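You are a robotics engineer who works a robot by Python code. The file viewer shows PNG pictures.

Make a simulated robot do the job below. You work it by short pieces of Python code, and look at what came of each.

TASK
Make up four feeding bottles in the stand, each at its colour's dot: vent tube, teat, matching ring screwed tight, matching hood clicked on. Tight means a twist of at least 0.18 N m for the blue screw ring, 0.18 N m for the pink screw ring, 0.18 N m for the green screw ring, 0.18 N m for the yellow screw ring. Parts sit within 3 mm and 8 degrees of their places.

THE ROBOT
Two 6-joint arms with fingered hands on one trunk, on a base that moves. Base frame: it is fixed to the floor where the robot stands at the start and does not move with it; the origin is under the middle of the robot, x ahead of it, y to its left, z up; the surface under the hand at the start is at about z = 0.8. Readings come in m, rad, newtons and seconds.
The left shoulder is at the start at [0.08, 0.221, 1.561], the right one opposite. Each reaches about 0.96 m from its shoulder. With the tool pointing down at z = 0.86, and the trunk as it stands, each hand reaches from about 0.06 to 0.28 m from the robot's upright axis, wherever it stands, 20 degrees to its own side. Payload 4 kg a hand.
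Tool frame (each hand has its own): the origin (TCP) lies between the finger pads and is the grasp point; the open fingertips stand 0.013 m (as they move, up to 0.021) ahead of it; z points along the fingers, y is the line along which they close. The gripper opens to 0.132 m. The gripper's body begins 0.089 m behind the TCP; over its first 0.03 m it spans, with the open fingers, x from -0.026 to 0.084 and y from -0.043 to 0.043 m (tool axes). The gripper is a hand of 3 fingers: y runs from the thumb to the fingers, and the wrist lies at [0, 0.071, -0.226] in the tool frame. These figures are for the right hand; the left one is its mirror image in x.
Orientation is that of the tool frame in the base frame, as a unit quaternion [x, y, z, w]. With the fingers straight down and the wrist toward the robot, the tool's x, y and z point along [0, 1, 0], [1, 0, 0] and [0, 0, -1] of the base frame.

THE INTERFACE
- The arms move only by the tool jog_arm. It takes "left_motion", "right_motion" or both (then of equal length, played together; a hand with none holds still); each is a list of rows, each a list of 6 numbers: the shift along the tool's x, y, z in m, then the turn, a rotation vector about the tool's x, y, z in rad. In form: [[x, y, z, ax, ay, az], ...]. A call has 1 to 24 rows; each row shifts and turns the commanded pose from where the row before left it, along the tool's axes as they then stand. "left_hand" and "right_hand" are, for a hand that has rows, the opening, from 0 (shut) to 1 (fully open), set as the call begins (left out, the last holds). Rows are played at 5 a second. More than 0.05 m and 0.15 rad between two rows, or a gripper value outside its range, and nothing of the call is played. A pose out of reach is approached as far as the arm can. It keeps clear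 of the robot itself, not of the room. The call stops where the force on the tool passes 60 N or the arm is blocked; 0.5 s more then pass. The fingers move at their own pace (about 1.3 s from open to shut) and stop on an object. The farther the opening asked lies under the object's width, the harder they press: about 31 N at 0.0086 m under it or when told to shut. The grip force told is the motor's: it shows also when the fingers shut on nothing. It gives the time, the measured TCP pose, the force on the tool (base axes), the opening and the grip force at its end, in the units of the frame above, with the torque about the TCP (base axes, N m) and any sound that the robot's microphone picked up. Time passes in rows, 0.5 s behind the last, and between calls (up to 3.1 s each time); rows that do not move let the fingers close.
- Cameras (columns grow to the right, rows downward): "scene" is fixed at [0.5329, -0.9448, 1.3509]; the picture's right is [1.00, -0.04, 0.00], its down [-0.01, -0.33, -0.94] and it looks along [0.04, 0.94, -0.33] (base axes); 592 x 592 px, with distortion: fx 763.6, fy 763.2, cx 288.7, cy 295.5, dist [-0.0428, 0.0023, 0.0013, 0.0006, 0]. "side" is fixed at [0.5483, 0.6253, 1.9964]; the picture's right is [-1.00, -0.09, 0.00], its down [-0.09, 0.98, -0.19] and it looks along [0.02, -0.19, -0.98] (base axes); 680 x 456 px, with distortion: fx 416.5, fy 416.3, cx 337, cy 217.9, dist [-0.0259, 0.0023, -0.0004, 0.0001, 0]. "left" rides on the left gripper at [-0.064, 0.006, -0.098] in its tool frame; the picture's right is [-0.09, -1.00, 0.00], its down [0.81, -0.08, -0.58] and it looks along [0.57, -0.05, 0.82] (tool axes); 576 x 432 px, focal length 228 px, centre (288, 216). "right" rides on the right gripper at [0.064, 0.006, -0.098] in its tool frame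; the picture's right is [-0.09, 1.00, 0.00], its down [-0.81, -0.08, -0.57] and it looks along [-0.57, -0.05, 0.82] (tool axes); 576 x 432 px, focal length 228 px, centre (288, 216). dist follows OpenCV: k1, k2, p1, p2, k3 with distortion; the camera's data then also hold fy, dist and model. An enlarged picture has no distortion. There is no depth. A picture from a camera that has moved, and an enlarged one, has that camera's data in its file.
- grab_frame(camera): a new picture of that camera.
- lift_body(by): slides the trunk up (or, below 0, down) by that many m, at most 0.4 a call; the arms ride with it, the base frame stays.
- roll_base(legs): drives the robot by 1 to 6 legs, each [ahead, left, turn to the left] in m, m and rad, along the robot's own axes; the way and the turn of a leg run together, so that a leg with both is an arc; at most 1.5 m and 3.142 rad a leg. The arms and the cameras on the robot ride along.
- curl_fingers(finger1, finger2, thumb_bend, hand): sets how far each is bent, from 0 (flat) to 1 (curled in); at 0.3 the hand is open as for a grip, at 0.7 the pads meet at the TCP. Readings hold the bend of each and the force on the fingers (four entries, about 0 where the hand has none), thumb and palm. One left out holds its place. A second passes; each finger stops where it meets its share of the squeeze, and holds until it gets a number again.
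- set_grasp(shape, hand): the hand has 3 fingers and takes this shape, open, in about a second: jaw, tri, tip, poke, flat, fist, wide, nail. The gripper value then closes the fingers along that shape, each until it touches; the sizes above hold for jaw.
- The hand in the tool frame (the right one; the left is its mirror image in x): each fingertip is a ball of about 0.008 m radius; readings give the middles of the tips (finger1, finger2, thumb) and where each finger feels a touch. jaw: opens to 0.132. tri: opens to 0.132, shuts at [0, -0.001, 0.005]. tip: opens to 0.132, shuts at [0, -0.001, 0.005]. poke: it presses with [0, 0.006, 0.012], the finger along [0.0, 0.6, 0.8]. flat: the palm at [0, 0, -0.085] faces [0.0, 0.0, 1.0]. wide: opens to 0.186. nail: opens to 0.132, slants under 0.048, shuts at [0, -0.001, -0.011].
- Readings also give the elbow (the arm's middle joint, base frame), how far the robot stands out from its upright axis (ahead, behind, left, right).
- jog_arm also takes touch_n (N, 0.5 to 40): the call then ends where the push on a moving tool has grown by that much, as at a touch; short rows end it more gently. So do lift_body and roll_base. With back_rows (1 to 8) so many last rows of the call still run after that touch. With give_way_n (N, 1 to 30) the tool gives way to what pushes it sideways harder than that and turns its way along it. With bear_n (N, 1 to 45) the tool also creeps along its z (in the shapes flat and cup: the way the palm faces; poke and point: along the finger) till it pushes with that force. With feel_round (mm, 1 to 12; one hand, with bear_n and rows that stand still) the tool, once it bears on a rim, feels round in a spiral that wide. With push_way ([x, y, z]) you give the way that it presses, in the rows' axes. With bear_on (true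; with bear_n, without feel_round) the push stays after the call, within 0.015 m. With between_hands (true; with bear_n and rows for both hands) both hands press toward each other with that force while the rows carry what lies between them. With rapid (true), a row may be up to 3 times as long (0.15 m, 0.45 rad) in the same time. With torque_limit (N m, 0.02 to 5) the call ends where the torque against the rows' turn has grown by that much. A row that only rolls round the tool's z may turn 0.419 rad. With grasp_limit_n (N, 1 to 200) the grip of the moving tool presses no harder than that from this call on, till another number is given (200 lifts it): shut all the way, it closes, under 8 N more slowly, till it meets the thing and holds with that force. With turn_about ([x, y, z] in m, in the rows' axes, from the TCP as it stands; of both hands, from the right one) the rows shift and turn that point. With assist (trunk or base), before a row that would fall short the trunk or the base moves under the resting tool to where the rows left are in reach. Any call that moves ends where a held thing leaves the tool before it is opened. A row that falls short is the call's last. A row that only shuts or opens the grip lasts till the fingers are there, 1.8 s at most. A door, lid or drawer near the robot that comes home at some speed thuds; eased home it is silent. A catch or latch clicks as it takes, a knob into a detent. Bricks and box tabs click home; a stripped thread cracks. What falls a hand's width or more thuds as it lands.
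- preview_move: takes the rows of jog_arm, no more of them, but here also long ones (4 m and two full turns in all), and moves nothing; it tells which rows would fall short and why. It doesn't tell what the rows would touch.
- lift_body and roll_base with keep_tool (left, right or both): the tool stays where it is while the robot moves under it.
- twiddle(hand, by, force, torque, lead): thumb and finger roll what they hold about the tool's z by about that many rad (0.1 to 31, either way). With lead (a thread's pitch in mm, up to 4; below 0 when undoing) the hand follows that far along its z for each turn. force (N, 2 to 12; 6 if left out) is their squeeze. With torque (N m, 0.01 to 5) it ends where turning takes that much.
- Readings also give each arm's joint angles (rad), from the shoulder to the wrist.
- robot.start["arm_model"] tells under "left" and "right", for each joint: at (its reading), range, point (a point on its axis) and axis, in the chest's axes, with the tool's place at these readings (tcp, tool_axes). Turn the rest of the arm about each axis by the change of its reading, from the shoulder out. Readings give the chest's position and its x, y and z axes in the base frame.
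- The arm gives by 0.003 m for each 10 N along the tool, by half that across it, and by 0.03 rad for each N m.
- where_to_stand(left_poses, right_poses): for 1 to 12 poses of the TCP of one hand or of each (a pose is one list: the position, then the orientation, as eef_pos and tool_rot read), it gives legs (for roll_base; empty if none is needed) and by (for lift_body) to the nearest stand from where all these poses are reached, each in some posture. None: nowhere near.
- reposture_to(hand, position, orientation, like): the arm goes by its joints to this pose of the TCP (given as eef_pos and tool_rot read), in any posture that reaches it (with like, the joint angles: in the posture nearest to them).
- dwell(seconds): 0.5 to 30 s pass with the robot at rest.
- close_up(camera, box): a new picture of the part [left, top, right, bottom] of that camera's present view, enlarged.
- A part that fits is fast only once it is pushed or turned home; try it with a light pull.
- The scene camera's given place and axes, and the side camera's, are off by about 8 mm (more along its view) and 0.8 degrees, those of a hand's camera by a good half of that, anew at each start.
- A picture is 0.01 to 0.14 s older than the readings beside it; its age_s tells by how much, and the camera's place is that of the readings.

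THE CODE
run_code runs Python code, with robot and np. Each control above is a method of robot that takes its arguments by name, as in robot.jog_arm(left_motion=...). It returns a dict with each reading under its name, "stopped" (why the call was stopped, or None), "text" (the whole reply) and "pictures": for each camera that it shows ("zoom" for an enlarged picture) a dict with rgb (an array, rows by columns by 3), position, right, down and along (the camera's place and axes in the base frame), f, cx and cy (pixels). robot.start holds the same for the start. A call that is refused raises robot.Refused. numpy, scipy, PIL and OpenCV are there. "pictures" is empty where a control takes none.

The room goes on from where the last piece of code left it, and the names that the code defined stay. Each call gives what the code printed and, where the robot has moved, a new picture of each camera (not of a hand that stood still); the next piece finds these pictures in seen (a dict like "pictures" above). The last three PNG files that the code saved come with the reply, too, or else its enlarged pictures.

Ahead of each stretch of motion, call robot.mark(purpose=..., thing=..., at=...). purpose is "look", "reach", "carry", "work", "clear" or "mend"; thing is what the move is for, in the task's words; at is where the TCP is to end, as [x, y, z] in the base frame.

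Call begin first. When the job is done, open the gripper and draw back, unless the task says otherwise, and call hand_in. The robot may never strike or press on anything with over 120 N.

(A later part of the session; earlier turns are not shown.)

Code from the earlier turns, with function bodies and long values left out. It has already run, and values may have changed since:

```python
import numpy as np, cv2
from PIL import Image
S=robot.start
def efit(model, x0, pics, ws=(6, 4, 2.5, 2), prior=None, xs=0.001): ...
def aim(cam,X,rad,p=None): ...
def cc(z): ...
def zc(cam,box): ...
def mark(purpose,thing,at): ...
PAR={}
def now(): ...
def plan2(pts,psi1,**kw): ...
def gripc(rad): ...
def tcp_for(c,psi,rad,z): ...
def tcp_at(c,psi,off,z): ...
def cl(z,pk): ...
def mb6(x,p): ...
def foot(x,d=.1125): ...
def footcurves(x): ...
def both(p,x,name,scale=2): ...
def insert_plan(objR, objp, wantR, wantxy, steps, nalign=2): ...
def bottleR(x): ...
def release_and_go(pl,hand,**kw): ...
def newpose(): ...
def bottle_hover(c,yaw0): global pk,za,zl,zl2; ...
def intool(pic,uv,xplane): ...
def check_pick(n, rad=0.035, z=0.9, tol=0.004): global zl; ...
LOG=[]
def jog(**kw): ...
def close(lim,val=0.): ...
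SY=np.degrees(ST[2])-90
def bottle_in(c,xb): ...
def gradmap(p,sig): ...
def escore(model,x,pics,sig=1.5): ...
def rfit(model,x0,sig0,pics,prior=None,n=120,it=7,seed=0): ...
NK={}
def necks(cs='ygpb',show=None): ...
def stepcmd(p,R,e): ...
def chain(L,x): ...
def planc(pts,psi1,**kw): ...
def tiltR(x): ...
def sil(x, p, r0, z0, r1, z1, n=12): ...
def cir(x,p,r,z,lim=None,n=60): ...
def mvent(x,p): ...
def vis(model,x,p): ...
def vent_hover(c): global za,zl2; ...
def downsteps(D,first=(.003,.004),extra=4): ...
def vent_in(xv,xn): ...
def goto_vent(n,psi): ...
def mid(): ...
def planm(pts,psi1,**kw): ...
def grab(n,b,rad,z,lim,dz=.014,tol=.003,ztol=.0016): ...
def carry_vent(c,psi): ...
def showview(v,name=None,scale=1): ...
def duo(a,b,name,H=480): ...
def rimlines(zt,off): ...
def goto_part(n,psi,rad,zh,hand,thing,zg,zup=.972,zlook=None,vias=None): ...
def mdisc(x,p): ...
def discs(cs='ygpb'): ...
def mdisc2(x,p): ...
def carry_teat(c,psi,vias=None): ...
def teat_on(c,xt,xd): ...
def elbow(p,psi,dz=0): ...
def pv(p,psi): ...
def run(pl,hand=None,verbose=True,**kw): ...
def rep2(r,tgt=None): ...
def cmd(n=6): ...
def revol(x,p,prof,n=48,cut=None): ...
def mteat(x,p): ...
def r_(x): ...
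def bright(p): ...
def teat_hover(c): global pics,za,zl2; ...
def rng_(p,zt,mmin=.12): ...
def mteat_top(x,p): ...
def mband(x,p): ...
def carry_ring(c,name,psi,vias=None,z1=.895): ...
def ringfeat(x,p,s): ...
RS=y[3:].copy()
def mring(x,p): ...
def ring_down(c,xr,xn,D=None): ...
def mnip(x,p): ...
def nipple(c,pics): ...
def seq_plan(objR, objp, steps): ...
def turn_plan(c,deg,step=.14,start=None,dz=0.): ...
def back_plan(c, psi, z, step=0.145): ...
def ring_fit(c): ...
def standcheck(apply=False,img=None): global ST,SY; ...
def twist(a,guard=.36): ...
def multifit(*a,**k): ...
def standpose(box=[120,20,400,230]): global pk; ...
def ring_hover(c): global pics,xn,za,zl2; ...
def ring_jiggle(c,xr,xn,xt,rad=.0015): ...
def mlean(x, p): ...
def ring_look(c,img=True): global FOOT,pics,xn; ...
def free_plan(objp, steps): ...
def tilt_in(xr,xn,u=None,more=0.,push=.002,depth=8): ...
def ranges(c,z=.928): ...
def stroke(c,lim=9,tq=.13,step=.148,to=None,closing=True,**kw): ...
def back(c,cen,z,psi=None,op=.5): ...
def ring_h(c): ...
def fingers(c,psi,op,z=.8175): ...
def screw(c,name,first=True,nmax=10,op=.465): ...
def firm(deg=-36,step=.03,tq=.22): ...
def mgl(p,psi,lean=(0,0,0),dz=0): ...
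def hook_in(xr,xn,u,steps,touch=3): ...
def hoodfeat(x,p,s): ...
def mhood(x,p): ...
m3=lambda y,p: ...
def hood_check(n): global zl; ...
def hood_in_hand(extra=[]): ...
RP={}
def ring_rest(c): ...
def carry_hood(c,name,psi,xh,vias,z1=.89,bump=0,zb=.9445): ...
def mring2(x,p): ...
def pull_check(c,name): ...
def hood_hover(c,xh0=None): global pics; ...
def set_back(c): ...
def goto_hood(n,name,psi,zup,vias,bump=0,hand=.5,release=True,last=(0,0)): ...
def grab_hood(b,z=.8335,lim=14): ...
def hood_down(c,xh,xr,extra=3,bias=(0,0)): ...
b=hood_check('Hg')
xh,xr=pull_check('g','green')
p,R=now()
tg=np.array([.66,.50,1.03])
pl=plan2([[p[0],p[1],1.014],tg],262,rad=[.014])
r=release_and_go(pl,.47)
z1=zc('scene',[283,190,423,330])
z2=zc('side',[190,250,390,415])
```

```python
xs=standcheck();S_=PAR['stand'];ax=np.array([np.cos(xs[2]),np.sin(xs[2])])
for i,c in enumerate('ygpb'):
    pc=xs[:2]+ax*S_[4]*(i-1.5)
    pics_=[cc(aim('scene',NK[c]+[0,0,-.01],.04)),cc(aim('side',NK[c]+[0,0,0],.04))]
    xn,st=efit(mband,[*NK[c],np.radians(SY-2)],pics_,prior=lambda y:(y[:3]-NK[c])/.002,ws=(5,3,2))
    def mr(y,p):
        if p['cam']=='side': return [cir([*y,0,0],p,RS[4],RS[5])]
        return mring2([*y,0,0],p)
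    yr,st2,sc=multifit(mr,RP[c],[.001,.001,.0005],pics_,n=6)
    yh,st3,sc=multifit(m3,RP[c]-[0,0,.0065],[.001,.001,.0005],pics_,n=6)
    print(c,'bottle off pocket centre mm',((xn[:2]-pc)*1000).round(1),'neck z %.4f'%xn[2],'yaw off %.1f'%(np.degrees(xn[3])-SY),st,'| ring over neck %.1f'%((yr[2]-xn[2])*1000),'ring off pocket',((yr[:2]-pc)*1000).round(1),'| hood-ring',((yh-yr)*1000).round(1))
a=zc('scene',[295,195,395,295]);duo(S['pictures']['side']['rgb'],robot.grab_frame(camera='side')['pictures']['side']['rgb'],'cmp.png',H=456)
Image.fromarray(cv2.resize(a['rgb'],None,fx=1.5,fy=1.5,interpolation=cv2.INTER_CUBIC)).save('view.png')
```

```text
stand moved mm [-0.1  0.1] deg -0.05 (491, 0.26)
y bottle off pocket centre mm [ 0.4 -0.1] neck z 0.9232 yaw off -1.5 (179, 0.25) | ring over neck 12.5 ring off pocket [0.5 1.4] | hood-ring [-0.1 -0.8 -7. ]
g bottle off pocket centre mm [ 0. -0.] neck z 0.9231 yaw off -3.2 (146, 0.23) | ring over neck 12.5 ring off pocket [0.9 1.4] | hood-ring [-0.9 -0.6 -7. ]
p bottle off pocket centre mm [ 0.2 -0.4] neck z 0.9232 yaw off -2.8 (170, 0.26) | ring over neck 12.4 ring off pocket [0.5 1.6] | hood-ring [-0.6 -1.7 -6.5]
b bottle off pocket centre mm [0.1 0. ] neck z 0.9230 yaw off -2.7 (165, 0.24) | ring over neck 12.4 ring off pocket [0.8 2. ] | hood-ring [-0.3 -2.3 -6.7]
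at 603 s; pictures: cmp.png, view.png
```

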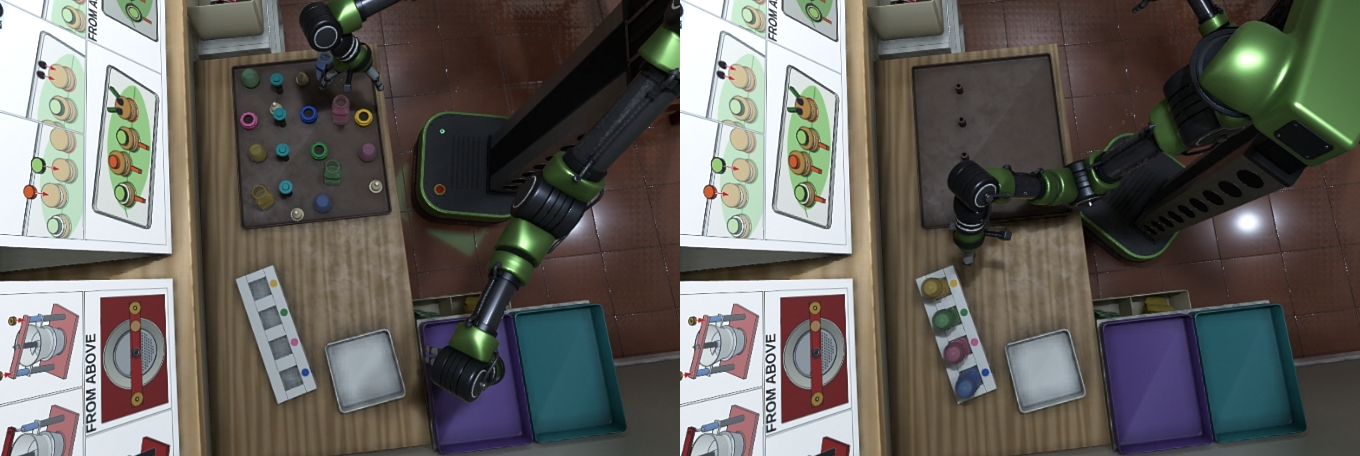

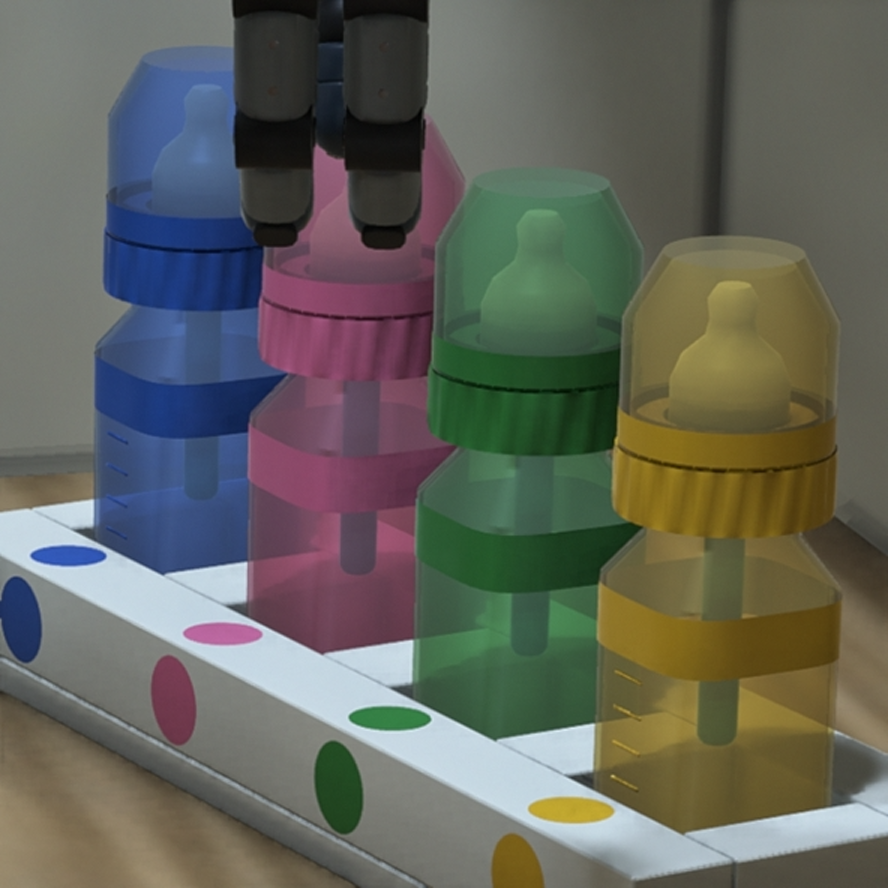

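Request:
hand_in()

```text
Handed in.
```

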